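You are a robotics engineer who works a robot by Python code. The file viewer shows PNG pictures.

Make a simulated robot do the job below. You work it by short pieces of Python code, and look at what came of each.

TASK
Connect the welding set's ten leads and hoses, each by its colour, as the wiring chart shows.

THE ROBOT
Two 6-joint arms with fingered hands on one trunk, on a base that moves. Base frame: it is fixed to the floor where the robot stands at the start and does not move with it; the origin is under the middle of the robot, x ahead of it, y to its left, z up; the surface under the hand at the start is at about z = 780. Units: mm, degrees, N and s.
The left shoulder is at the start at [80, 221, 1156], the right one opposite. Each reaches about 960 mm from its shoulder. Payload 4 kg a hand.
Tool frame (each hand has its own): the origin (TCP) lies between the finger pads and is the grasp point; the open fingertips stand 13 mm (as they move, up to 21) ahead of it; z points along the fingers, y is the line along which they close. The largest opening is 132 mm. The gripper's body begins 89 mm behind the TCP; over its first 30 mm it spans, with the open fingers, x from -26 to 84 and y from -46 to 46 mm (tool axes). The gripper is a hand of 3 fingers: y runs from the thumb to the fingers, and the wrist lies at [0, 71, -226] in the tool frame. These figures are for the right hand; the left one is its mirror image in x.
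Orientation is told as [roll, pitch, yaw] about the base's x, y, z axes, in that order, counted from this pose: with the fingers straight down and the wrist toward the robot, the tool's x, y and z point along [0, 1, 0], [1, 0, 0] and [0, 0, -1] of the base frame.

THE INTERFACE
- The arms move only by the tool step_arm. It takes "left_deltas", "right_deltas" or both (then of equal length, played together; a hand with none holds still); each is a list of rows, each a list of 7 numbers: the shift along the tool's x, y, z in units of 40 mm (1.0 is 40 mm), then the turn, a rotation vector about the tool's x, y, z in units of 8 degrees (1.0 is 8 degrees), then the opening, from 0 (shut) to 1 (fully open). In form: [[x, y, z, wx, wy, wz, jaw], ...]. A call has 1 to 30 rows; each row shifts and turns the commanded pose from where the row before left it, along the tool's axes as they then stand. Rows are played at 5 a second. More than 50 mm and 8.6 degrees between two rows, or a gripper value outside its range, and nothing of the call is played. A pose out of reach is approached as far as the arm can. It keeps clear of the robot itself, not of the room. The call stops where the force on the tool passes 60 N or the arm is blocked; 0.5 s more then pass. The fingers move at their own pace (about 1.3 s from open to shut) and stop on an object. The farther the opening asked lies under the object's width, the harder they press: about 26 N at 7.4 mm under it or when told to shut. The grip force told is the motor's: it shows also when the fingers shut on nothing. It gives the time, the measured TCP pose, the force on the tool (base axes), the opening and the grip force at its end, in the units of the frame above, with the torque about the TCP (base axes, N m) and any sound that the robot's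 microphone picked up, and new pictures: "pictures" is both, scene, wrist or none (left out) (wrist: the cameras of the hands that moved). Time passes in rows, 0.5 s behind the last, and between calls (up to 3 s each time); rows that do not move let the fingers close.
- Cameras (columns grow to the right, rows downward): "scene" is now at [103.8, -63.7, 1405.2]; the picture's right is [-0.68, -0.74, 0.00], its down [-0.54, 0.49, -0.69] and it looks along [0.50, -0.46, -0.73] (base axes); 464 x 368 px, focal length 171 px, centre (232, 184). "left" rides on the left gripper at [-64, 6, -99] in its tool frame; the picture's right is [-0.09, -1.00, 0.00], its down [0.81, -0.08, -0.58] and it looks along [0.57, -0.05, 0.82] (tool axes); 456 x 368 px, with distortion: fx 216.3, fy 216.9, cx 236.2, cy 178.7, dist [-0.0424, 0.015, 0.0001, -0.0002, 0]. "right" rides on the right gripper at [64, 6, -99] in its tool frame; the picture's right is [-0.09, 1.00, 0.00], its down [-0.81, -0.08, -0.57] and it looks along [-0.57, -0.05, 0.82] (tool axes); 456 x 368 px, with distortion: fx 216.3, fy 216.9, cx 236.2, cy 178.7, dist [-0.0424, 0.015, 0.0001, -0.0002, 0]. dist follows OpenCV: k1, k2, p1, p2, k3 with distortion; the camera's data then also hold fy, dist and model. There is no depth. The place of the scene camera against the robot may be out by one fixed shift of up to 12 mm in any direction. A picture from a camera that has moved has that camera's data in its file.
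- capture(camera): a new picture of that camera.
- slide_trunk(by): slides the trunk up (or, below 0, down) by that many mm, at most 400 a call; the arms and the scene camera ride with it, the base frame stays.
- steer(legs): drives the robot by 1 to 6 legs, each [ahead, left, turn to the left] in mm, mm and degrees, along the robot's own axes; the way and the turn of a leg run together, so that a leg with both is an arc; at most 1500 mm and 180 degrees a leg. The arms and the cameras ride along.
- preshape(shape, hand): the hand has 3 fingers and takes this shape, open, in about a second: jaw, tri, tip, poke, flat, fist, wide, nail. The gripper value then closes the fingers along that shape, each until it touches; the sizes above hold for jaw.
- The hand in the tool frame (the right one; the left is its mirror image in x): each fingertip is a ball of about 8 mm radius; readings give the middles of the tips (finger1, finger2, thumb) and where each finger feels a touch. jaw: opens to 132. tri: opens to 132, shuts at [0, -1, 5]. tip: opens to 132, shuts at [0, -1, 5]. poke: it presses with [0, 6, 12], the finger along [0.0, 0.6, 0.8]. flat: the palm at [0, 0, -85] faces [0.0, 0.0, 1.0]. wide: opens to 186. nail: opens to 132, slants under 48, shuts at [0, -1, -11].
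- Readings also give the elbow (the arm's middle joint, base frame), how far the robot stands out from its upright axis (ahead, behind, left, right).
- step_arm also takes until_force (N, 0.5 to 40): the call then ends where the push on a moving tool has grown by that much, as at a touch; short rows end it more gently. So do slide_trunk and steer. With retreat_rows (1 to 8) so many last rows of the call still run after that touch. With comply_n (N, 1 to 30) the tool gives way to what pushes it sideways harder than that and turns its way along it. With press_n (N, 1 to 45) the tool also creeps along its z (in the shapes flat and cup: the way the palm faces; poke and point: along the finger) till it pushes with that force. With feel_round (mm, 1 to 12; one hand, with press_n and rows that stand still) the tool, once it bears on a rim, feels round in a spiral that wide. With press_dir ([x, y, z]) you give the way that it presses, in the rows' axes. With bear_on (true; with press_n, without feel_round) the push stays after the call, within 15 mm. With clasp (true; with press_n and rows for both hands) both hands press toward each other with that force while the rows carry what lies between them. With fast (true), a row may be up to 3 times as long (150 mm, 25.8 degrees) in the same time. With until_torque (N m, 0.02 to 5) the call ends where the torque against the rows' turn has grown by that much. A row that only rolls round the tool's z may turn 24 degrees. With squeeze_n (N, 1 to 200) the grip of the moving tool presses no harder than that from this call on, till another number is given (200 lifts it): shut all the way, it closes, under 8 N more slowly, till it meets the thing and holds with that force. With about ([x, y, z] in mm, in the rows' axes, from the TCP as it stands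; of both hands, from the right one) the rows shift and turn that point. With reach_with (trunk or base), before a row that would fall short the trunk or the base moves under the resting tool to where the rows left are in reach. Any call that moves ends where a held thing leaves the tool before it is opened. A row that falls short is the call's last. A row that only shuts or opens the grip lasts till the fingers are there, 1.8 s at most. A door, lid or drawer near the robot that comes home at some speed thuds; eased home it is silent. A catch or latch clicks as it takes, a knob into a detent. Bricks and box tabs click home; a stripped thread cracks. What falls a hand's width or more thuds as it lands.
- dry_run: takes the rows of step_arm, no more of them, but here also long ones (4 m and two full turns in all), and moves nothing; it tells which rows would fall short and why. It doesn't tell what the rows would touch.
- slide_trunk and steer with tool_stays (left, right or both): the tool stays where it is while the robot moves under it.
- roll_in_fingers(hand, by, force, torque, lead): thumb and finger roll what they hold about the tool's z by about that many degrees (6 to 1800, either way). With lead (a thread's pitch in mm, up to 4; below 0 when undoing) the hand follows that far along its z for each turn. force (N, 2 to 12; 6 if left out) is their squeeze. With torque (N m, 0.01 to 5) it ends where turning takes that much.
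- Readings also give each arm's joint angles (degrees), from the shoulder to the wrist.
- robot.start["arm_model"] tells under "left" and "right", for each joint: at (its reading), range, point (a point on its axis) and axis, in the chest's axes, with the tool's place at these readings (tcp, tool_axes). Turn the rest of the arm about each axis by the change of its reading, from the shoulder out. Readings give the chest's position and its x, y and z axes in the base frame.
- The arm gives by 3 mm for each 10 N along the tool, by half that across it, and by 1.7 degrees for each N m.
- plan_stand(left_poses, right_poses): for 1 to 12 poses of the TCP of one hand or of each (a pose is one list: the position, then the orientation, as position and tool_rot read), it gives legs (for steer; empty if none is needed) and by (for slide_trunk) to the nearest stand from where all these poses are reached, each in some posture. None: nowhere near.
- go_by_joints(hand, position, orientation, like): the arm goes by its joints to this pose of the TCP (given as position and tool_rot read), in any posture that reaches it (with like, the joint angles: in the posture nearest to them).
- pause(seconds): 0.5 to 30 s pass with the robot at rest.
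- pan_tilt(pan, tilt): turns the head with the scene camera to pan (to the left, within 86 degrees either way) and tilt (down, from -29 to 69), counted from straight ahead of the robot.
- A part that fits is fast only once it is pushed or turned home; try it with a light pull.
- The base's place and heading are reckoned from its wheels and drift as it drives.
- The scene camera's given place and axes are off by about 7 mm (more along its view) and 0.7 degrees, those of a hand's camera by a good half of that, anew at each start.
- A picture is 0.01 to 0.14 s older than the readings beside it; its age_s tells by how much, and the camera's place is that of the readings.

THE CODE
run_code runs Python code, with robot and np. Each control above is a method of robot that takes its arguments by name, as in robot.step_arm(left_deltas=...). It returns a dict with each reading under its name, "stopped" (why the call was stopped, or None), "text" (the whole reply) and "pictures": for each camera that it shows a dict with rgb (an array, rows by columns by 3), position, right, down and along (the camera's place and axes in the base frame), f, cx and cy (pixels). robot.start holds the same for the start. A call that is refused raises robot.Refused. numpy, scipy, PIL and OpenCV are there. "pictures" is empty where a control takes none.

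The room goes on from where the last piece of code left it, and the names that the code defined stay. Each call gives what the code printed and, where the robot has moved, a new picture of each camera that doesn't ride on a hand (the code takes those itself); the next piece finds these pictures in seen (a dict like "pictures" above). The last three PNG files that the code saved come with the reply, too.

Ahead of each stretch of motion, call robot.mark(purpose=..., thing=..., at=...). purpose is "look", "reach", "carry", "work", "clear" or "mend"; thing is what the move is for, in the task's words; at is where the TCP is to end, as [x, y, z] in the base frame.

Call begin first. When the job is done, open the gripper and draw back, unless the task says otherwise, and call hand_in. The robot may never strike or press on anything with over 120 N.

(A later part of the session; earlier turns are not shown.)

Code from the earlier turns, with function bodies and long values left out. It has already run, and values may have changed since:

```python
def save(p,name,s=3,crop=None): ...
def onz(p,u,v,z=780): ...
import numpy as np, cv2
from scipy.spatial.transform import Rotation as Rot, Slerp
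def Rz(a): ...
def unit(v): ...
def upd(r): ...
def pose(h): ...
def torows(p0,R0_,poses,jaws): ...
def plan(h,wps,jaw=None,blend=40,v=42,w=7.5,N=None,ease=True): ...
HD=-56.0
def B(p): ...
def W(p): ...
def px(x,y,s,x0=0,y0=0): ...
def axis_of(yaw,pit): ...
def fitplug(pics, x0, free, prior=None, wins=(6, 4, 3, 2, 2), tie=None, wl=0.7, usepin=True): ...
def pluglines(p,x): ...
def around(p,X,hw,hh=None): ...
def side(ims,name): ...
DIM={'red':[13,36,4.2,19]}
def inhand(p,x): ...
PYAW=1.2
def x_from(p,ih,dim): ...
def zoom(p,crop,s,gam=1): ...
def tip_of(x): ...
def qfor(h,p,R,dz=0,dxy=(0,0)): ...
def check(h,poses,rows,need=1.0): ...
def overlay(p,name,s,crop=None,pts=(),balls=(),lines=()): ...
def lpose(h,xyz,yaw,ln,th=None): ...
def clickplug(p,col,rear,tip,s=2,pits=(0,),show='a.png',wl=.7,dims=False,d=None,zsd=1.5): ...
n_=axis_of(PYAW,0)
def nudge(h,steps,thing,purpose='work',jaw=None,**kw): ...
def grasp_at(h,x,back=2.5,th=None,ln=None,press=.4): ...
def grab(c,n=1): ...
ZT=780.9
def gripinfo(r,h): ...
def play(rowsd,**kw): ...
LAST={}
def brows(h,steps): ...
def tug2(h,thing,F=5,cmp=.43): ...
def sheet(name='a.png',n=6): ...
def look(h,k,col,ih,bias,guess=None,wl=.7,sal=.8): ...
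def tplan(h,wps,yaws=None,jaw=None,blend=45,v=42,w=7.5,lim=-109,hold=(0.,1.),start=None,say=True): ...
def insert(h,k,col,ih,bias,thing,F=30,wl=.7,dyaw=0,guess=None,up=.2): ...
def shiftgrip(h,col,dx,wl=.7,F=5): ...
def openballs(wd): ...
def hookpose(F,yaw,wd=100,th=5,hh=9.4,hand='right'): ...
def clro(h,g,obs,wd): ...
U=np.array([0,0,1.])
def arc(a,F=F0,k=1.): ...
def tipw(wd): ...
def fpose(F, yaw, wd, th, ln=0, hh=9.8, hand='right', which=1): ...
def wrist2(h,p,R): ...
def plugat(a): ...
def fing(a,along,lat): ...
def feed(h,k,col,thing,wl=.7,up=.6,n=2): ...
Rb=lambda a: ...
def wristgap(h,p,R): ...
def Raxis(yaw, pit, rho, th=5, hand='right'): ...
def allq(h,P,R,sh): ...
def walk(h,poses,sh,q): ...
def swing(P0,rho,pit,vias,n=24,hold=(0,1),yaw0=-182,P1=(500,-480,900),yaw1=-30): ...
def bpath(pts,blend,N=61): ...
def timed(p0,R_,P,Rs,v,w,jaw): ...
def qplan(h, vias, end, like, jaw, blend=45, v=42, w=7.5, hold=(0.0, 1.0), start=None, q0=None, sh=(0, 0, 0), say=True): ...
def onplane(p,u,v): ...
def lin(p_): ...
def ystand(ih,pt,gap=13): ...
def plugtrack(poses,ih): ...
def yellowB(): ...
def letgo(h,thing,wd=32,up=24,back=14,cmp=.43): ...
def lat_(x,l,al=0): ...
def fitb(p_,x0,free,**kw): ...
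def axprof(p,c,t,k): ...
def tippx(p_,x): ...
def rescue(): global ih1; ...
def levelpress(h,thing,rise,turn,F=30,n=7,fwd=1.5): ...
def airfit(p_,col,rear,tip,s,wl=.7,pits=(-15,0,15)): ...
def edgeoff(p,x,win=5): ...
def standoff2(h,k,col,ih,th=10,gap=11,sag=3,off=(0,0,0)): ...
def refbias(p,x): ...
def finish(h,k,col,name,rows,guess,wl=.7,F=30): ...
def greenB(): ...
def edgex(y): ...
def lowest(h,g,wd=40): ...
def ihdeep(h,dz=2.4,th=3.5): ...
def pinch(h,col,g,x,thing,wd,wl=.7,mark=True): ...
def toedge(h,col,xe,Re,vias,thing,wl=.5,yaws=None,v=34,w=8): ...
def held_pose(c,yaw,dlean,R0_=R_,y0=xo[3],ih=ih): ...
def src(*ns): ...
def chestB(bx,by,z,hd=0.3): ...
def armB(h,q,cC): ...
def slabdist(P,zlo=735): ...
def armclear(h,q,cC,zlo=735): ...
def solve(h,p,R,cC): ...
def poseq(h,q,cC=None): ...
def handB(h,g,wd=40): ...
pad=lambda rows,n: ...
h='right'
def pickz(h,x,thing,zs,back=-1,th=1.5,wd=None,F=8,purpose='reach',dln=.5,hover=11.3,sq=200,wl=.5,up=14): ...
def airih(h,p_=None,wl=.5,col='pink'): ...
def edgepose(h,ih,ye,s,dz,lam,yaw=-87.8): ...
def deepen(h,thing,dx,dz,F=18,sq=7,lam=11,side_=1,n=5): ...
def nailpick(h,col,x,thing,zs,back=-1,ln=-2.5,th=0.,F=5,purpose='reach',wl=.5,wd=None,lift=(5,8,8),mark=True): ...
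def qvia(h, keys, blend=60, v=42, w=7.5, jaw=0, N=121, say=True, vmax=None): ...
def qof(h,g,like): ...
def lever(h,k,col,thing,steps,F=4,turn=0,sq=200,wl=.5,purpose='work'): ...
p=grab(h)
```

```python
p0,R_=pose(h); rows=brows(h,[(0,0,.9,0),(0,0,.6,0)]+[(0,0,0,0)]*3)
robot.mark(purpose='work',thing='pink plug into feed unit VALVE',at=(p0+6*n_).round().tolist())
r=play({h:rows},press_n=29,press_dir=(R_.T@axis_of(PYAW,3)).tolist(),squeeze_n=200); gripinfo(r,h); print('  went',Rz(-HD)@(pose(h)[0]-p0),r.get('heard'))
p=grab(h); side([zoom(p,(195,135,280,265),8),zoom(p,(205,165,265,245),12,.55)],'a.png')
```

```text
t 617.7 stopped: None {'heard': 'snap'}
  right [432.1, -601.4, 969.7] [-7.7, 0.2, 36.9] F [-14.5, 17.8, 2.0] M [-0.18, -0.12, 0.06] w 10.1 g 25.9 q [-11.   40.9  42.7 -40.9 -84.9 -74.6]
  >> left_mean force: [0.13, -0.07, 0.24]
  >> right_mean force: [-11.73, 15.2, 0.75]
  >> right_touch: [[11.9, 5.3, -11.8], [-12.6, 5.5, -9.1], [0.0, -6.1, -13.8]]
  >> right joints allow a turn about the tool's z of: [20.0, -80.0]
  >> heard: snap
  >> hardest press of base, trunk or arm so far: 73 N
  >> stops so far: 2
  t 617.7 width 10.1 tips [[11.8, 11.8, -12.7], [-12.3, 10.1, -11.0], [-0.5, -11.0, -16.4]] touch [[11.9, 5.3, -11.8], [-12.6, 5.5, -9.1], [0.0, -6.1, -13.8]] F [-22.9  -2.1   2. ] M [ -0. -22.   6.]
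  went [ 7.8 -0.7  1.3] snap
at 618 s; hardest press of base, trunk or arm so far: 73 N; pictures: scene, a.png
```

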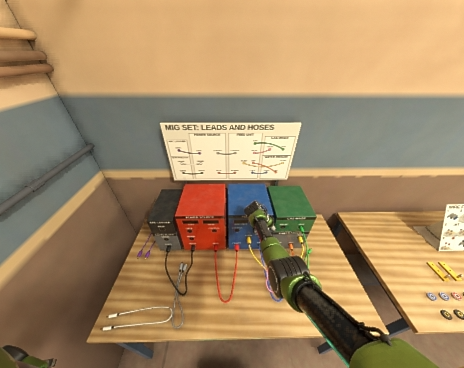

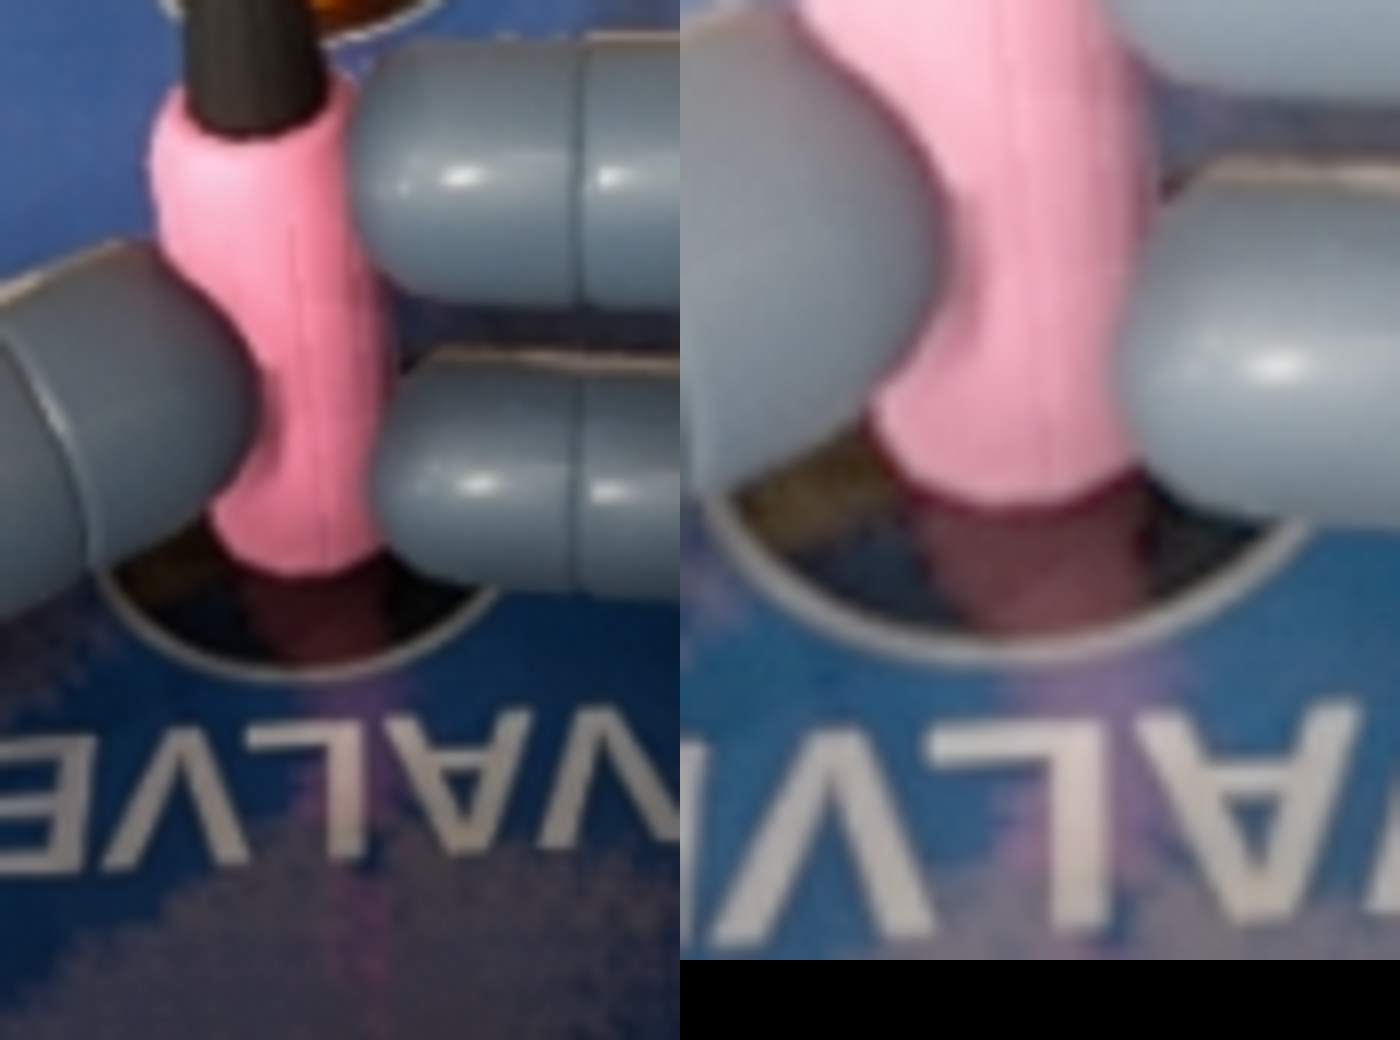

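```python
r,Fp=tug2(h,'pink plug in feed unit VALVE',F=7,cmp=.5); gripinfo(r,h); p=grab(h); zoom(p,(195,135,280,265),6).save('a.png')
pS=grab('scene',3); zoom(pS,(280,265,360,335),12).save('b.png')
```

```text
t 618.6 stopped: None {}
  right [432.3, -598.7, 972.0] [-8.1, -0.1, 36.9] F [1.6, -5.0, -2.0] M [0.06, 0.01, -0.03] w 9.7 g 26.0 q [-11.1  38.3  48.  -40.8 -86.5 -75.8]
  >> right_touch: [[12.1, 6.3, -11.2], [-12.4, 5.3, -7.2], [0.2, -6.8, -12.3]]
  >> right joints allow a turn about the tool's z of: [40.0, -80.0]
  >> hardest press of base, trunk or arm so far: 73 N
  >> stops so far: 2
  pull: commanded 15.0, went [-2.8  0.7  1.2] F [ 5.  -1.5 -2. ] width 9.7
  t 618.6 width 9.7 tips [[11.9, 10.9, -10.7], [-12.3, 10.1, -11.0], [-0.5, -11.0, -16.4]] touch [[12.1, 6.3, -11.2], [-12.4, 5.3, -7.2], [0.2, -6.8, -12.3]] F [ 5.  -1.5 -2. ] M [ 3.  6. -3.]
at 619 s; hardest press of base, trunk or arm so far: 73 N; pictures: scene, a.png, b.png
```

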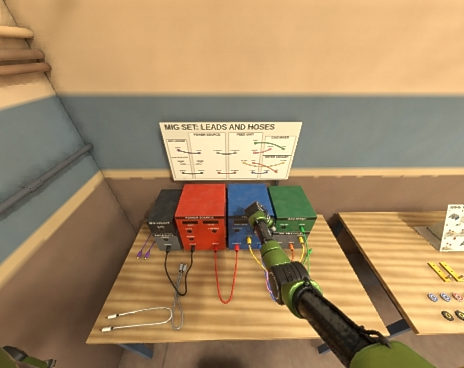

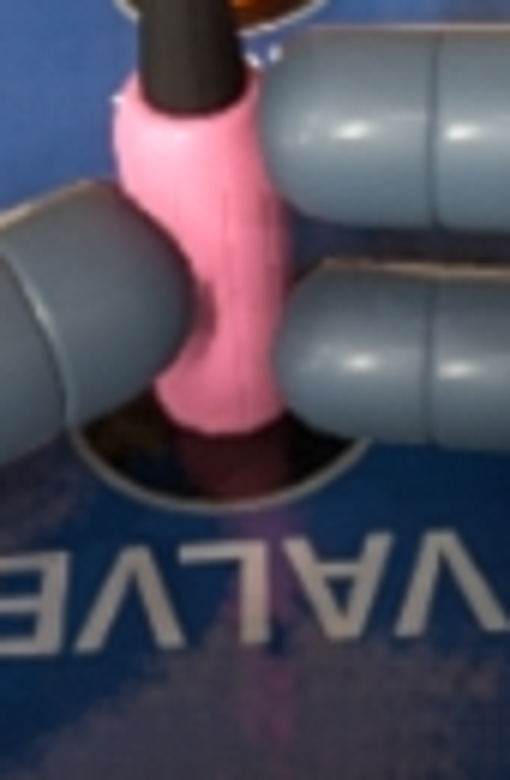

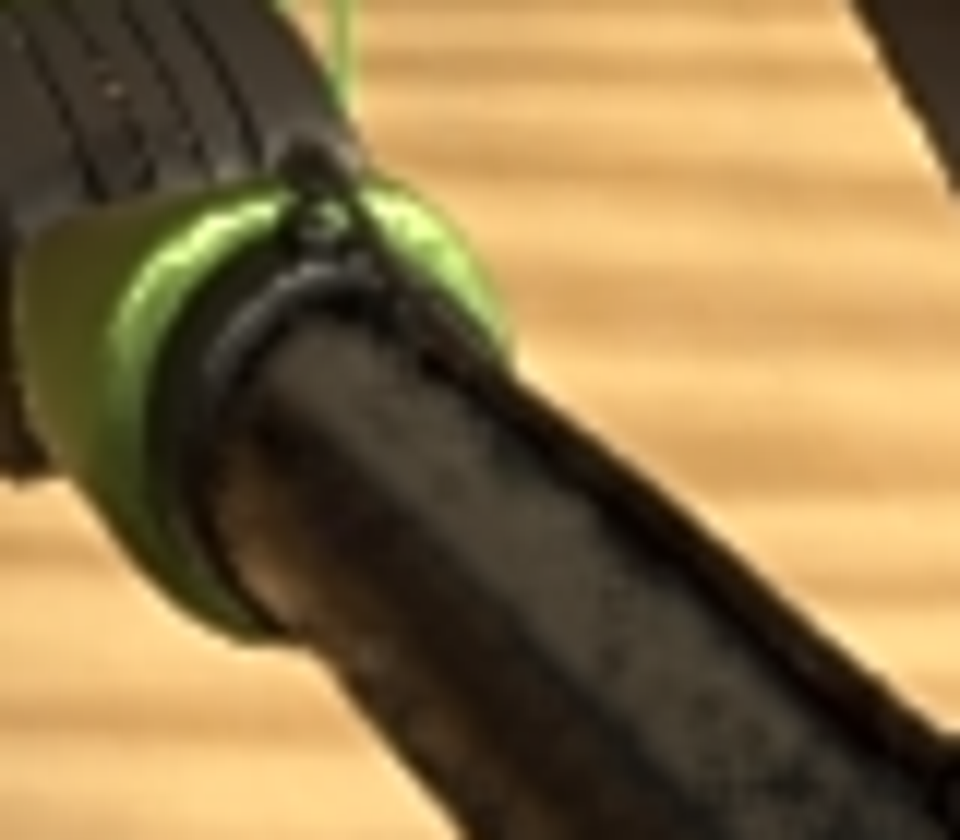

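```python
A=B(onz(pS,*px(628,607,6,220,200),788)); T=B(onz(pS,*px(672,628,6,220,200),788)); print(A,T); a=unit(T-A); xB=np.r_[T-33*a,np.degrees(np.arctan2(a[1],a[0])),0,DIM['pink']]; print(xB[:5])
g=grasp_at(h,xB,back=-1,th=0,ln=-2.5); gH=(g[0]+50*U,g[1]); print(qfor(h,*g),qfor(h,*gH))
r=letgo(h,'pink plug in feed unit VALVE',wd=30); 
qh=qof(h,gH,[35,15,60,-10,-100,-20]); print(qh)
pos,rows,Q=qvia(h,[([600,-215,1010],None),([470,-380,930],None),(B(gH[0]),qh)],blend=[60,60],v=44,jaw=24/132)
print(np.array([B(p_) for p_,_ in pos]).round().T); print(Q.round().T)
t=robot.dry_run(right_deltas=rows)['text']; print(t[:100])
```

```text
[ 433.6 -473.   788. ] [ 418.9 -503.8  788. ]
[ 433.1 -474.   788.  -115.5    0. ]
(-99, None) (5.9, array([  35.,   29.,   38.,   -6., -109.,   -9.]))
t 621.2 stopped: None {}
  right [419.4, -584.0, 993.7] [-7.9, 0.0, 36.9] F [0.7, -0.2, -0.7] M [0.02, 0.02, 0.02] w 30.2 g 0.0 q [-11.3  33.7  59.6 -40.7 -92.1 -80.3]
  >> right joints allow a turn about the tool's z of: [260.0, -80.0]
  >> hardest press of base, trunk or arm so far: 73 N
  >> stops so far: 2
[  34.3   30.2   36.1   -6.  -108.5   -8.2]
  rows 18 margin -7 q min [ -11.   13.   36.  -40. -122.  -79.] max [ 34.  33.  85.  -6. -95.  -8.] step 11.0
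[[ 672.  647.  623.  601.  582.  565.  549.  533.  517.  502.  487.  475.  464.  455.  448.  441.  435.  432.]
 [-177. -190. -204. -221. -240. -260. -280. -300. -320. -340. -360. -379. -398. -417. -435. -452. -468. -475.]
 [ 996. 1001. 1004. 1002.  997.  988.  978.  969.  959.  949.  938.  924.  909.  891.  872.  853.  836.  829.]]
[[ -11.   -9.   -7.   -5.   -3.    0.    3.    6.    9.   13.   16.   19.   22.   25.   28.   31.   33.   34.]
 [  33.   29.   25.   23.   20.   18.   17.   15.   14.   14.   13.   14.   15.   16.   19.   23.   27.   30.]
 [  62.   69.   75.   80.   83.   84.   85.   85.   85.   84.   83.   80.   76.   70.   63.   53.   43.   36.]
 [ -40.  -38.  -36.  -35.  -33.  -31.  -29.  -27.  -25.  -23.  -21.  -19.  -16.  -14.  -12.   -9.   -7.   -6.]
 [ -95. -101. -106. -110. -113. -115. -117. -119. -120. -121. -122. -122. -121. -120. -118. -115. -111. -108.]
 [ -79.  -77.  -74.  -70.  -66.  -62.  -58.  -54.  -49.  -45.  -41.  -36.  -31.  -26.  -20.  -15.  -10.   -8.]]
right hand would fall short: row 7, 8, 9, 10, 11, 18 (row 7: joint 5 at its end (1 is at the shoulde
at 621 s; hardest press of base, trunk or arm so far: 73 N; pictures: scene
```

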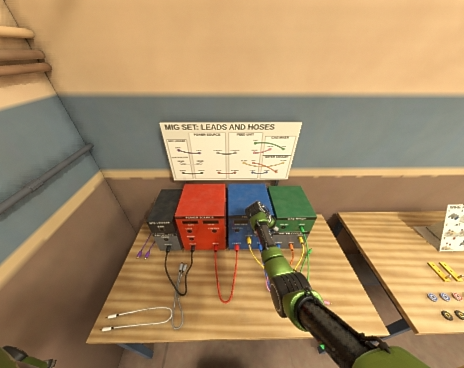

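```python
ihn=(np.array([-1.,-2,-11.5]),unit(np.array([-1,0,-.02])))
stB,_=standoff2(h,'gVALVE','pink',ihn,th=7,gap=10,sag=0,off=(0,-3,-1)); stG,_=standoff2(h,'fGAS','green',ihn,th=7,gap=10,sag=0,off=(0,-3,-1))
for dz in (0,-20,-40,-60,-80,-100):
    print(dz,[(int(m),None if q is None else q.round().tolist()) for m,q in (qfor(h,*g,dz),qfor(h,*gH,dz),qfor(h,stB[0]+26*n_,stB[1],dz),qfor(h,stG[0]+26*n_,stG[1],dz))])
```

```text
0 [(-99, None), (6, [34.0, 30.0, 36.0, -6.0, -108.0, -8.0]), (32, [-0.0, 38.0, 50.0, -40.0, -83.0, -86.0]), (20, [-11.0, 39.0, 55.0, -41.0, -94.0, -81.0])]
-20 [(-99, None), (0, [34.0, 27.0, 45.0, -6.0, -114.0, -9.0]), (29, [-0.0, 38.0, 54.0, -40.0, -86.0, -88.0]), (18, [-11.0, 39.0, 59.0, -41.0, -97.0, -84.0])]
-40 [(10, [34.0, 32.0, 30.0, -6.0, -105.0, -8.0]), (-4, [34.0, 25.0, 51.0, -7.0, -119.0, -9.0]), (26, [-0.0, 38.0, 58.0, -40.0, -88.0, -91.0]), (15, [-11.0, 40.0, 61.0, -41.0, -99.0, -86.0])]
-60 [(3, [34.0, 29.0, 41.0, -6.0, -112.0, -9.0]), (-8, [34.0, 24.0, 57.0, -7.0, -123.0, -10.0]), (24, [-0.0, 38.0, 61.0, -40.0, -91.0, -93.0]), (13, [-11.0, 40.0, 64.0, -41.0, -101.0, -88.0])]
-80 [(-1, [34.0, 26.0, 48.0, -6.0, -117.0, -9.0]), (-12, [34.0, 23.0, 62.0, -7.0, -127.0, -11.0]), (21, [-0.0, 38.0, 64.0, -40.0, -93.0, -95.0]), (11, [-11.0, 41.0, 66.0, -42.0, -104.0, -90.0])]
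-100 [(-6, [34.0, 25.0, 54.0, -7.0, -121.0, -10.0]), (-15, [34.0, 23.0, 66.0, -8.0, -131.0, -11.0]), (19, [-0.0, 39.0, 67.0, -40.0, -95.0, -97.0]), (9, [-11.0, 41.0, 68.0, -42.0, -106.0, -92.0])]
at 621 s; hardest press of base, trunk or arm so far: 73 N; pictures: none, as the robot has not moved
```

```python
gH=lpose(h,B(g[0])+[-8,6,54],xB[3]+8,3,0)
pos,rows=tplan(h,[(W([600,-215,1010]),None),(W([470,-380,930]),None),gH],jaw=24/132,blend=60,v=44,lim=-110); check(h,pos,rows,.5)
print(np.array([B(p_) for p_,_ in pos]).round().T)
t=robot.dry_run(right_deltas=rows)['text']; print(t[:100]); assert 'fall short' not in t
robot.mark(purpose='reach',thing='other pink plug',at=g[0].round().tolist())
r=play({h:rows}); p=grab(h,2); save(p,'a.png',2.5); pS=grab('scene',2); zoom(pS,(220,200,400,350),6).save('b.png')
```

```text
max tilt 20 right margin 4.9 end q [  34.   21.   54.  -10. -110.  -16.]
[[ 666.  633.  607.  588.  572.  558.  544.  530.  515.  501.  487.  473.  461.  451.  441.  432.  426.  424.]
 [-180. -198. -216. -234. -251. -268. -286. -304. -322. -341. -360. -379. -398. -417. -436. -454. -465. -469.]
 [ 997. 1003. 1003.  999.  992.  984.  976.  967.  958.  949.  938.  924.  908.  889.  869.  849.  836.  833.]]
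every row is in reach
right fingertips at the last pose, as now bent (base frame): [[45.0, -553.0, 8
t 625.8 stopped: None {}
  right [24.8, -535.0, 832.0] [-0.1, -3.0, -73.4] F [0.4, 0.8, 0.5] M [-0.02, 0.01, -0.01] w 24.4 g 0.2 q [  34.    19.6   55.8  -10.4 -110.8  -16.8]
  >> right joints allow a turn about the tool's z of: [190.0, -150.0]
  >> hardest press of base, trunk or arm so far: 73 N
  >> stops so far: 2
at 626 s; hardest press of base, trunk or arm so far: 73 N; pictures: scene, a.png, b.png
```

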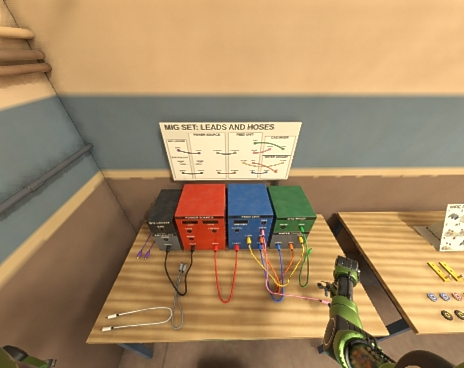

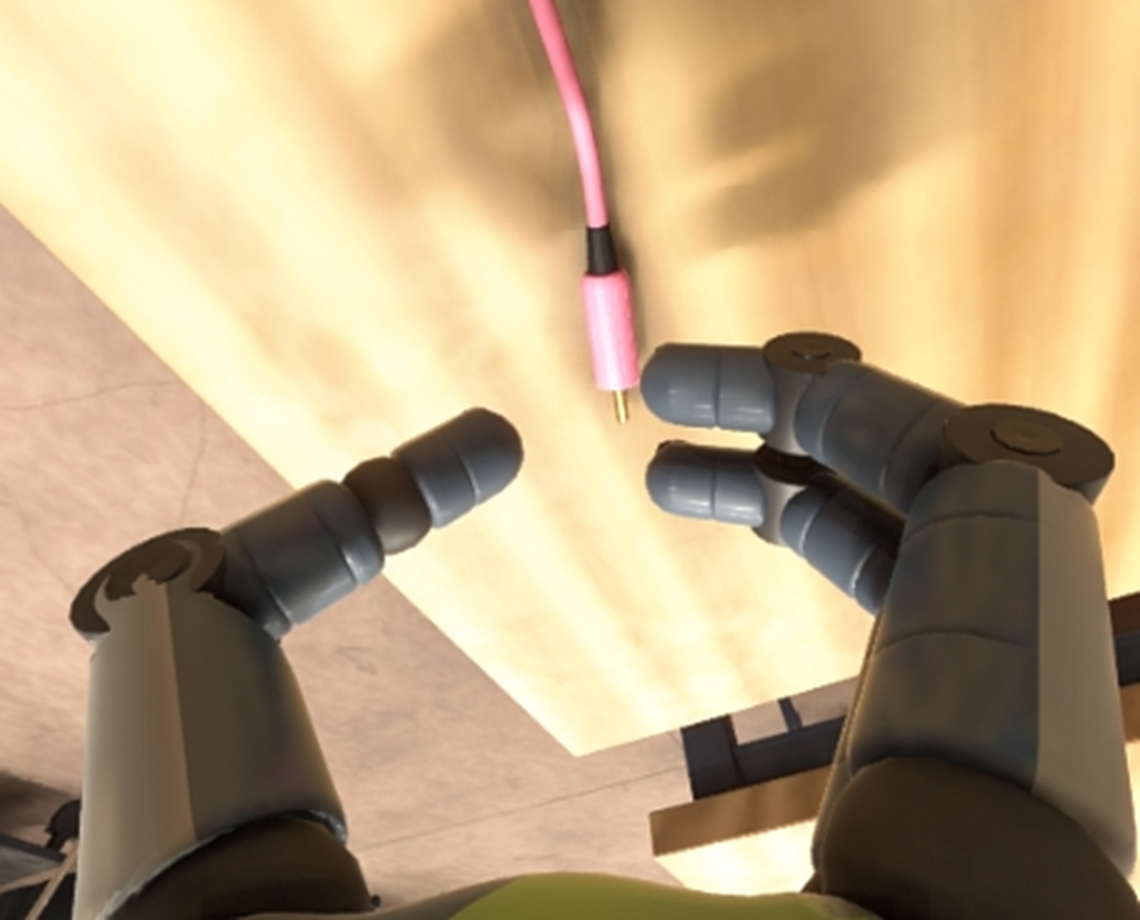

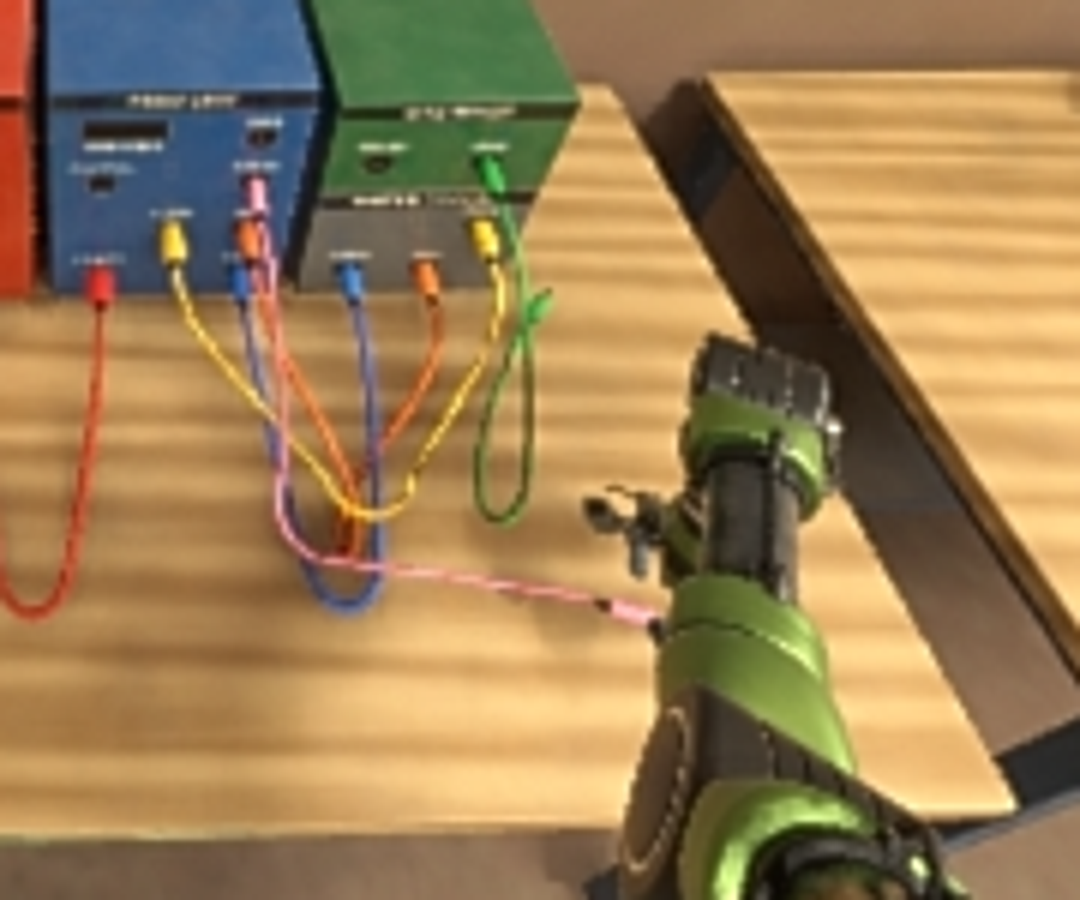

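```python
xB=clickplug(p,'pink',(603,272),(621,420),s=2.5,wl=.5,show=None)
g=grasp_at(h,xB,back=0,th=0,ln=-2.5); print(B(g[0]),[(dz,qfor(h,*g,dz)[0],qfor(h,g[0]+14*U,g[1],dz)[0]) for dz in(-25,-30,-35,-40,-45)])
robot.mark(purpose='reach',thing='other pink plug',at=g[0].round().tolist())
r=robot.slide_trunk(by=-33); upd(r); print(r['chest position'],B(r['right_position']))
poses,rows=plan(h,[(g[0]+13*U,g[1])],jaw=23/132,v=15,w=5); check(h,poses,rows,.5)
r=play({h:rows}); p=grab(h,2); x2,e=fitplug([p],xB,[0,1,2,3],wins=(6,4,3,2,2),prior={2:.5},wl=.5); print(x2[:5],e,inhand(p,x2))
overlay(p,None,7,around(p,W(x2[:3]),70,60),lines=pluglines(p,x2)).save('a.png')
```

```text
pink [ 431.6 -471.4  784.4 -104.7    0.     6.9   34.9    1.9   15.6] err 0.14 click length 48.2
[ 431.1 -471.3  775.2] [(-25, 8.5, 11.1), (-30, 15.0, 9.3), (-35, 12.7, 7.7), (-40, 10.7, 6.2), (-45, 9.0, 4.8)]
[175.9, 82.6, 1495.6] [ 422.8 -469.9  801.3]
right margin 5.7 end q [  32.   30.   35.  -12. -106.  -16.]
t 628.0 stopped: None {}
  right [28.4, -543.1, 787.3] [0.0, 2.7, -70.8] F [0.5, 0.0, 0.5] M [0.0, 0.0, -0.01] w 22.8 g 0.0 q [  32.5   29.3   36.2  -12.2 -106.4  -16.5]
  >> right joints allow a turn about the tool's z of: [190.0, -150.0]
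  >> hardest press of base, trunk or arm so far: 73 N
  >> stops so far: 2
[ 432.5 -470.   787.6 -105.     0. ] 0.17458406908794122 (array([ 1. ,  0.5, -0.2]), array([-1., -0., -0.]))
at 628 s; hardest press of base, trunk or arm so far: 73 N; pictures: scene, a.png
```

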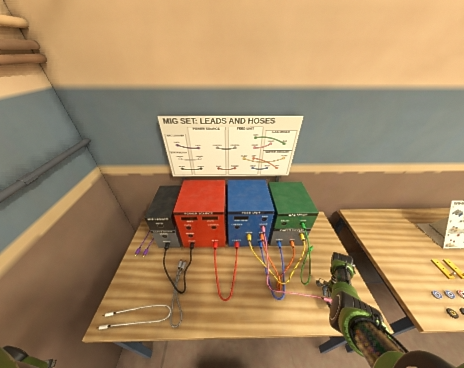

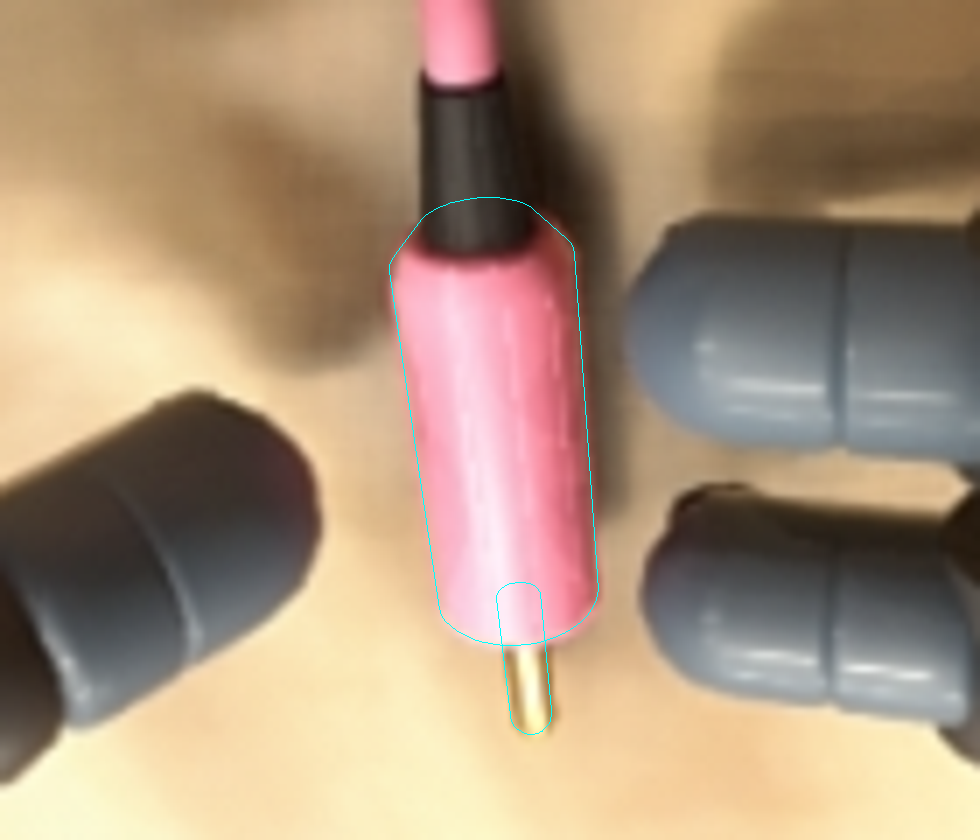

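```python
r,ih=nailpick(h,'pink',x2,'other pink plug',ZT-.5,back=-.5,th=1.2,ln=-2.6)
r=nudge(h,[(0,0,6),(0,0,9)],'other pink plug',purpose='carry',jaw=0); gripinfo(r,h)
def refresh(h,col,wl=.5,zt=None):
    p=grab(h,2); x0=x_from(p,LAST.get('ih1') or LAST['ih'],DIM[col]); best=None
    for dp in (0,5):
        x1=x0.copy(); x1[4]+=dp; xf,e=fitplug([p],x1,range(5),wins=(4,3,2,2),wl=wl); print('  free fit',inhand(p,xf)[0],inhand(p,xf)[1]*100,'%.2f'%e)
        if best is None or e<best[0]: best=(e,xf)
    xf=best[1]; LAST['ih']=LAST['ih1']=inhand(p,xf); LAST['bias']=refbias(p,xf); LAST['pics'].append((p,pluglines(p,xf))); return xf
if not r['stopped']: refresh(h,'pink')
sheet()
```

```text
right margin 11.0 end q [  32.   32.   30.  -12. -103.  -14.]
t 628.9 stopped: None {}
  right [30.7, -541.6, 780.9] [-0.9, 2.4, -70.7] F [0.7, -0.7, 0.1] M [-0.01, 0.0, 0.0] w 22.8 g 0.0 q [  31.9   30.    33.4  -12.4 -104.2  -15. ]
  >> right joints allow a turn about the tool's z of: [190.0, -150.0]
  >> hardest press of base, trunk or arm so far: 73 N
  >> stops so far: 2
  before [ 431.5 -468.7  780.9] aim [ 431.9 -470.3  780.1] [-0.7  0.3 -7.2]
t 630.5 stopped: None {}
  right [29.4, -542.6, 776.2] [-1.3, 2.5, -70.8] F [-0.7, 0.2, 1.5] M [0.02, -0.01, -0.02] w 11.5 g 25.9 q [  31.8   31.1   30.8  -12.5 -102.7  -14.3]
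  >> left_mean force: [-0.03, -0.24, 0.13]
  >> right_mean force: [-0.36, 0.59, 3.19]
  >> right_touch: [[11.0, 7.9, -9.3], [-11.1, 6.6, -10.4], [0.1, -6.7, -10.2]]
  >> right joints allow a turn about the tool's z of: [190.0, -150.0]
  >> hardest press of base, trunk or arm so far: 73 N
  >> stops so far: 2
  t 630.5 width 11.5 tips [[11.6, 12.4, -12.3], [-12.5, 12.9, -11.4], [0.1, -12.8, -13.0]] touch [[11.0, 7.9, -9.3], [-11.1, 6.6, -10.4], [0.1, -6.7, -10.2]] F [-0.6 -0.5  1.5] M [ 2.  1. -2.]
  bench [ 431.6 -470.3  776.2]
  gripped [ 430.  -471.5  784.3 -106.     0. ] err 0.58 [-1.8 -1.8 -7.8] [-99.9  -2.    2.6]
  bias [0.9 1.8]
t 631.5 stopped: None {}
  right [29.0, -542.8, 789.4] [-1.5, 2.4, -70.8] F [-0.3, 0.6, -0.2] M [0.0, 0.01, 0.02] w 11.5 g 25.7 q [  31.8   28.2   38.6  -12.8 -107.3  -15.4]
  >> right_touch: [[10.2, 7.0, -11.7], [-11.0, 5.8, -11.6], [-0.2, -7.3, -13.3]]
  >> right joints allow a turn about the tool's z of: [190.0, -150.0]
  >> hardest press of base, trunk or arm so far: 73 N
  >> stops so far: 2
  went [-0.3 -0.4 13. ] F [-0.7  0.1 -0.2] M [-0.8  0.6  2. ]
  t 631.5 width 11.5 tips [[11.3, 12.0, -12.9], [-11.8, 11.6, -12.2], [0.2, -11.3, -13.8]] touch [[10.2, 7.0, -11.7], [-11.0, 5.8, -11.6], [-0.2, -7.3, -13.3]] F [-0.7  0.1 -0.2] M [-1.  1.  2.]
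  free fit [ -1.2  -1.2 -11.2] [-99.5  -4.4   9.3] 0.18
  free fit [-2.9 -1.6 -8.1] [-99.9  -2.9  -2.2] 0.18
  bias [-1.2  1.7]
at 631 s; hardest press of base, trunk or arm so far: 73 N; pictures: scene, a.png
```

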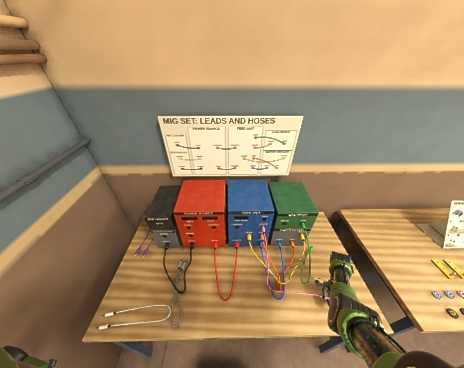

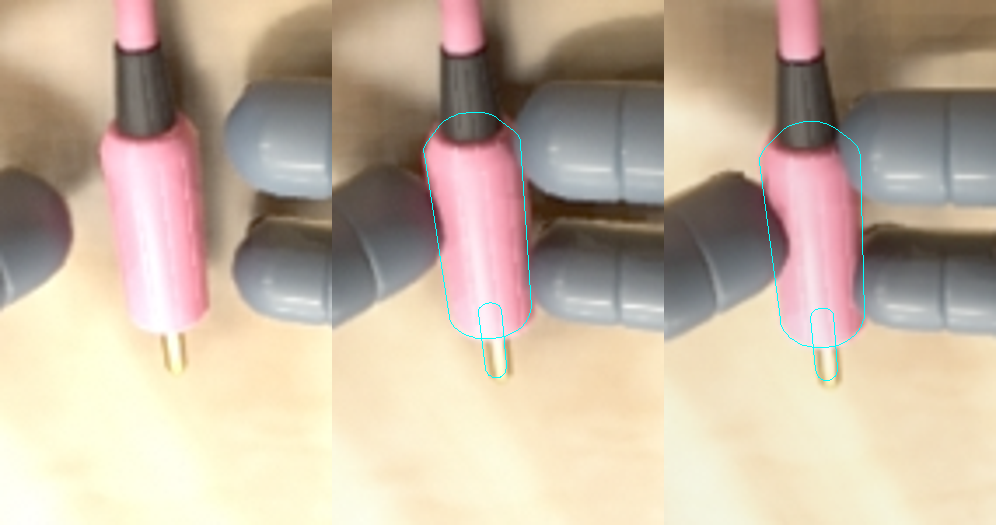

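```python
def setih(h,col,c,ax,wl=.5,p=None):
    p=p or grab(h,2); x0=x_from(p,(np.array(c,float),unit(np.array(ax,float))),DIM[col]); xf,e=fitplug([p],x0,range(5),wins=(3,2,2),prior={2:.12,4:.15},wl=wl)
    LAST['ih']=LAST['ih1']=inhand(p,xf); LAST['bias']=refbias(p,xf); LAST['pics'].append((p,pluglines(p,xf))); print('  in hand',LAST['ih'][0],LAST['ih'][1]*100,'%.2f'%e); return LAST['ih']
ih=setih(h,'pink',(-1.2,-1.3,-11.2),(-1,-.035,0.0))
st,ihg=standoff2(h,'gVALVE','pink',ih,th=6.5,gap=9,sag=2,off=(0,-4,-1)); qd=qof(h,st,[0,35,60,-40,-88,-88])
pos,rows=tplan(h,[(W([445,-440,940]),None),(W([560,-320,1035]),None),(st[0]-28*n_+6*U,None),st],jaw=0,blend=[60,60,20],v=36,w=6.5,lim=-110,hold=(.08,.9)); check(h,pos,rows,.5)
print(np.array([B(p_) for p_,_ in pos]).round().T,wristgap(h,st[0]+25*n_,st[1]))
t=robot.dry_run(right_deltas=rows)['text']; print(t[:100]); assert 'fall short' not in t
robot.mark(purpose='carry',thing='pink plug to gas mixer VALVE',at=st[0].round().tolist())
r=play({h:rows}); gripinfo(r,h)
if not r['stopped']:
    p,x,ih1,sc,dB,ok=look(h,'gVALVE','pink',LAST['ih'],LAST['bias'],ihg,.5); print(ok)
    xf,e=fitplug([p],x,range(5),wins=(3,2,2),wl=.5); print(inhand(p,xf),e,sc-tip_of(xf))
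    overlay(p,None,7,(185,135,290,275),lines=LAST['pics'][-1][1]).save('a.png')
```

```text
bias [3.1 1.6]
  in hand [ -0.2  -1.1 -11.2] [-99.9  -3.6   0. ] 0.20
  max tilt 26 right margin 5.3 end q [ -0.  33.  66. -40. -89. -94.]
[[ 433.  435.  436.  438.  440.  443.  447.  455.  464.  474.  485.  496.  507.  518.  529.  540.  553.  569.  589.  613.  641.  669.  683.]
 [-469. -466. -462. -458. -453. -448. -440. -431. -421. -410. -398. -387. -375. -364. -353. -342. -332. -321. -311. -302. -292. -286. -286.]
 [ 796.  811.  832.  852.  876.  898.  918.  936.  951.  963.  973.  982.  991. 1000. 1009. 1016. 1021. 1023. 1021. 1013. 1001.  992.  989.]] (np.float64(1.2411229382110065), np.float64(1212.4050458007075))
every row is in reach
right fingertips at the last pose, as now bent (base frame): [[324.0, -631.0, 
t 637.2 stopped: None {}
  right [323.0, -650.7, 989.2] [-6.5, 0.5, 38.0] F [0.1, -0.5, 0.4] M [-0.01, 0.0, -0.01] w 11.0 g 25.6 q [  0.1  32.3  66.7 -39.9 -89.4 -94.5]
  >> right_touch: [[9.9, 8.1, -11.6], [-11.5, 6.1, -12.3], [-0.4, -6.7, -11.6]]
  >> right joints allow a turn about the tool's z of: [60.0, -70.0]
  >> hardest press of base, trunk or arm so far: 73 N
  >> stops so far: 2
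  t 637.2 width 11.0 tips [[12.2, 11.5, -12.0], [-12.0, 10.8, -12.2], [0.2, -11.3, -13.8]] touch [[9.9, 8.1, -11.6], [-11.5, 6.1, -12.3], [-0.4, -6.7, -11.6]] F [ 0.5 -0.2  0.4] M [-1. -1. -1.]
  held [ 684.5 -289.   999.6    1.9    8.2] err 0.27 tip [ 717.2 -287.9 1004.3] in hand [ -0.3  -1.7 -10.5] dpitch 1.8 res [ 0.   0.  -0.1 -0.3  0.1]
  socket [ 724.1 -285.4 1003.7] ring err 0.10 n 89 to go [ 6.9  2.5 -0.7]
True
(array([ -1.2,  -1.8, -10.2]), array([-1., -0., -0.])) 0.186194337458385 [5.9 2.5 0.4]
at 637 s; hardest press of base, trunk or arm so far: 73 N; pictures: scene, a.png
```

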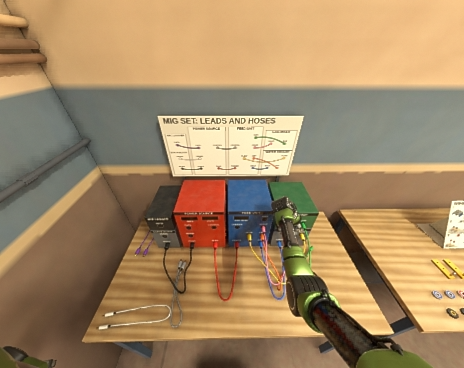

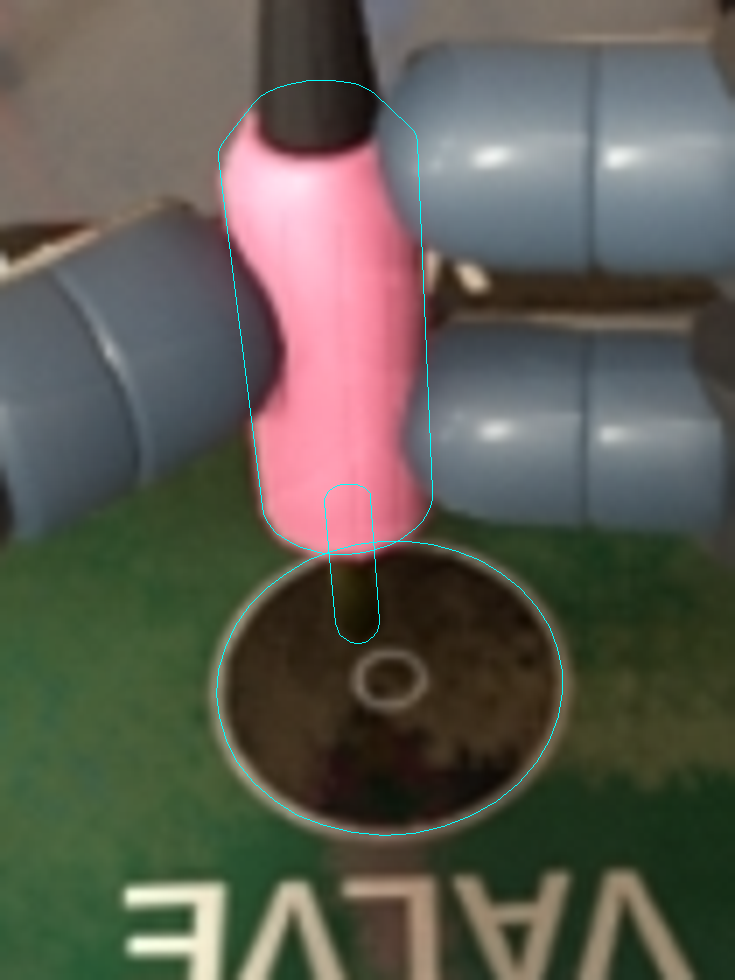

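```python
def feed2(h,k,col,thing,d_,wl=.5,F=5,up=.3,depth=9):
    nb=Rz(-HD)@n_; L=d_@nb; lat=d_-L*nb+[0,0,up]; steps=[lat+nb*max(L-3.5,0)]; rest=L+depth-max(L-3.5,0); steps+=[nb*rest*f_ for f_ in (.2,.25,.25,.3)]
    r=nudge(h,steps,thing,purpose='carry',until_force=F); gripinfo(r,h)
    o=look(h,k,col,LAST['ih'],LAST['bias'],LAST['ih1'],wl); p=o[0]
    side([overlay(p,None,8,(195,135,280,265),lines=LAST['pics'][-1][1][:2]),zoom(p,(205,185,265,255),12,.55)],'a.png'); return r,o
r,o=feed2(h,'gVALVE','pink','pink plug into gas mixer VALVE',.5*(dB+sc-tip_of(xf)))
```

```text
t 638.9 stopped: stopped in row 5 (right hand): the force on the tool changed by as much as was asked; the commanded pose now lies on the row's line, as far along as the tool got {}
  right [330.1, -655.5, 990.9] [-6.6, 0.5, 38.0] F [-0.2, 0.1, 1.6] M [-0.06, -0.03, -0.02] w 9.8 g 25.8 q [ -0.1  34.1  63.7 -40.  -88.6 -93.4]
  >> right_touch: [[10.3, 6.3, -11.2], [-10.9, 5.6, -12.0], [-0.1, -7.5, -11.6]]
  >> right joints allow a turn about the tool's z of: [270.0, -70.0]
  >> hardest press of base, trunk or arm so far: 73 N
  >> stops so far: 2
  >> stopped in row 5 (right hand): the force on the tool changed by as much as was asked; the commanded pose now lies on the row's line, as far along as the tool got
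  went [8.  3.1 1.8] F [-0.2 -0.1  1.6] M [-0.9 -6.7 -2. ]
  t 638.9 width 9.8 tips [[11.9, 10.4, -12.0], [-12.0, 10.8, -12.2], [0.4, -12.7, -12.9]] touch [[10.3, 6.3, -11.2], [-10.9, 5.6, -12.0], [-0.1, -7.5, -11.6]] F [-0.2 -0.1  1.6] M [-1. -7. -2.]
  held [ 693.8 -286.5 1001.2    2.3   10.2] err 0.28 tip [ 726.3 -285.1 1007. ] in hand [ -0.3  -1.9 -10.3] dpitch 3.7 res [-0.   0.  -0.  -0.2  0.2]
  socket [ 723.5 -285.4 1005. ] ring err 0.09 n 69 to go [-2.8 -0.3 -2. ]
at 639 s; hardest press of base, trunk or arm so far: 73 N; pictures: scene, a.png
```

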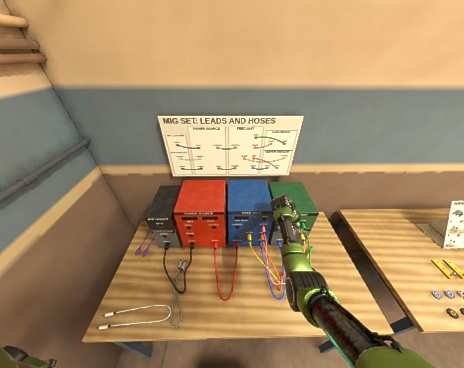

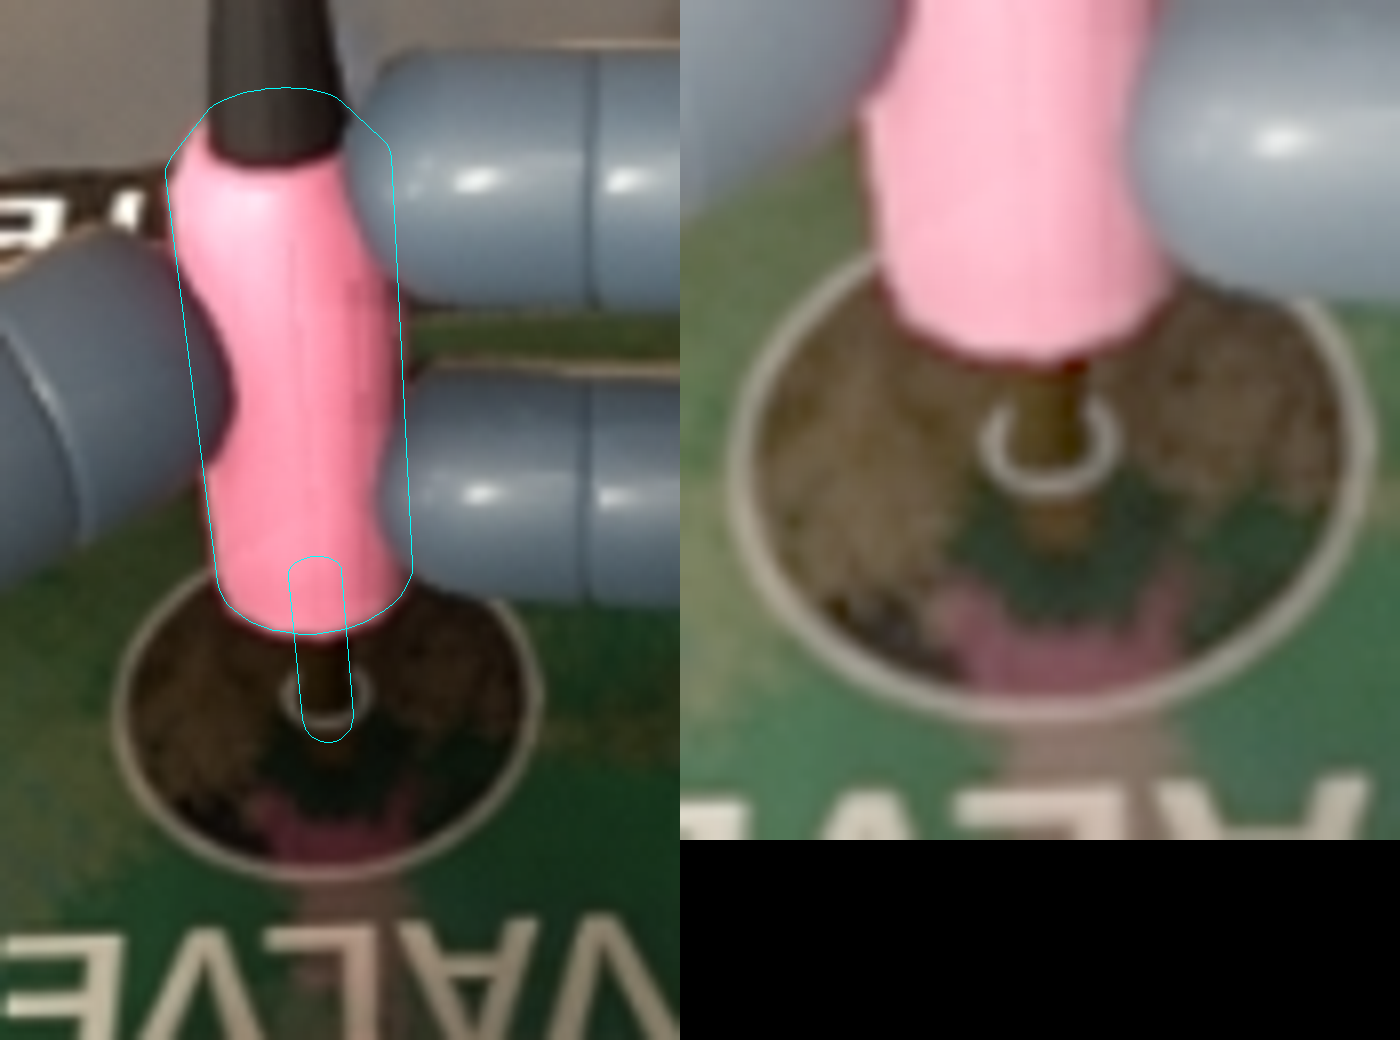

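```python
def home2(h,thing,rise,F=29,turn=0,n=6,lat=0):
    p0,R_=pose(h); ax=np.cross(U,n_); poses=[(p0+(rise*U+lat*ax)*t,Rot.from_rotvec(-ax*np.radians(turn*t)).as_matrix()@R_) for t in (.7,1)]
    rows=torows(p0,R_,poses,[0,0])+[[0]*7]*(n-2)
    robot.mark(purpose='work',thing=thing,at=(p0+12*n_).round().tolist())
    r=play({h:rows},press_n=F,press_dir=(R_.T@axis_of(PYAW,3)).tolist(),squeeze_n=200); gripinfo(r,h); print('  went',Rz(-HD)@(pose(h)[0]-p0),r.get('heard')); p=grab(h); LAST['pics'].append((p,[]))
    if 'snap' in (r.get('heard') or ''):
        r2,Fp=tug2(h,thing,F=8,cmp=.5); LAST['pics'].append((grab(h),[]))
    sheet(n=3); return r
r=home2(h,'pink plug into gas mixer VALVE',3.8,turn=1)
```

```text
t 640.4 stopped: None {}
  right [335.6, -664.2, 993.6] [-6.8, 0.3, 37.8] F [-11.9, 16.1, 0.8] M [-0.17, -0.13, -0.03] w 11.0 g 26.3 q [  0.   36.7  59.5 -39.7 -87.3 -92.3]
  >> left_mean force: [0.26, 0.37, 0.28]
  >> right_mean force: [-9.46, 13.01, 1.16]
  >> right_touch: [[11.6, 7.8, -12.9], [-10.9, 6.1, -10.7], [-0.5, -6.7, -12.9]]
  >> right joints allow a turn about the tool's z of: [60.0, -70.0]
  >> hardest press of base, trunk or arm so far: 73 N
  >> stops so far: 2
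  t 640.4 width 11.0 tips [[11.5, 12.7, -12.9], [-12.0, 10.8, -12.2], [-0.7, -12.6, -14.2]] touch [[11.6, 7.8, -12.9], [-10.9, 6.1, -10.7], [-0.5, -6.7, -12.9]] F [-20.   -0.9   0.8] M [  1. -21.  -3.]
  went [9.  0.1 2.7] None
at 640 s; hardest press of base, trunk or arm so far: 73 N; pictures: scene, a.png
```

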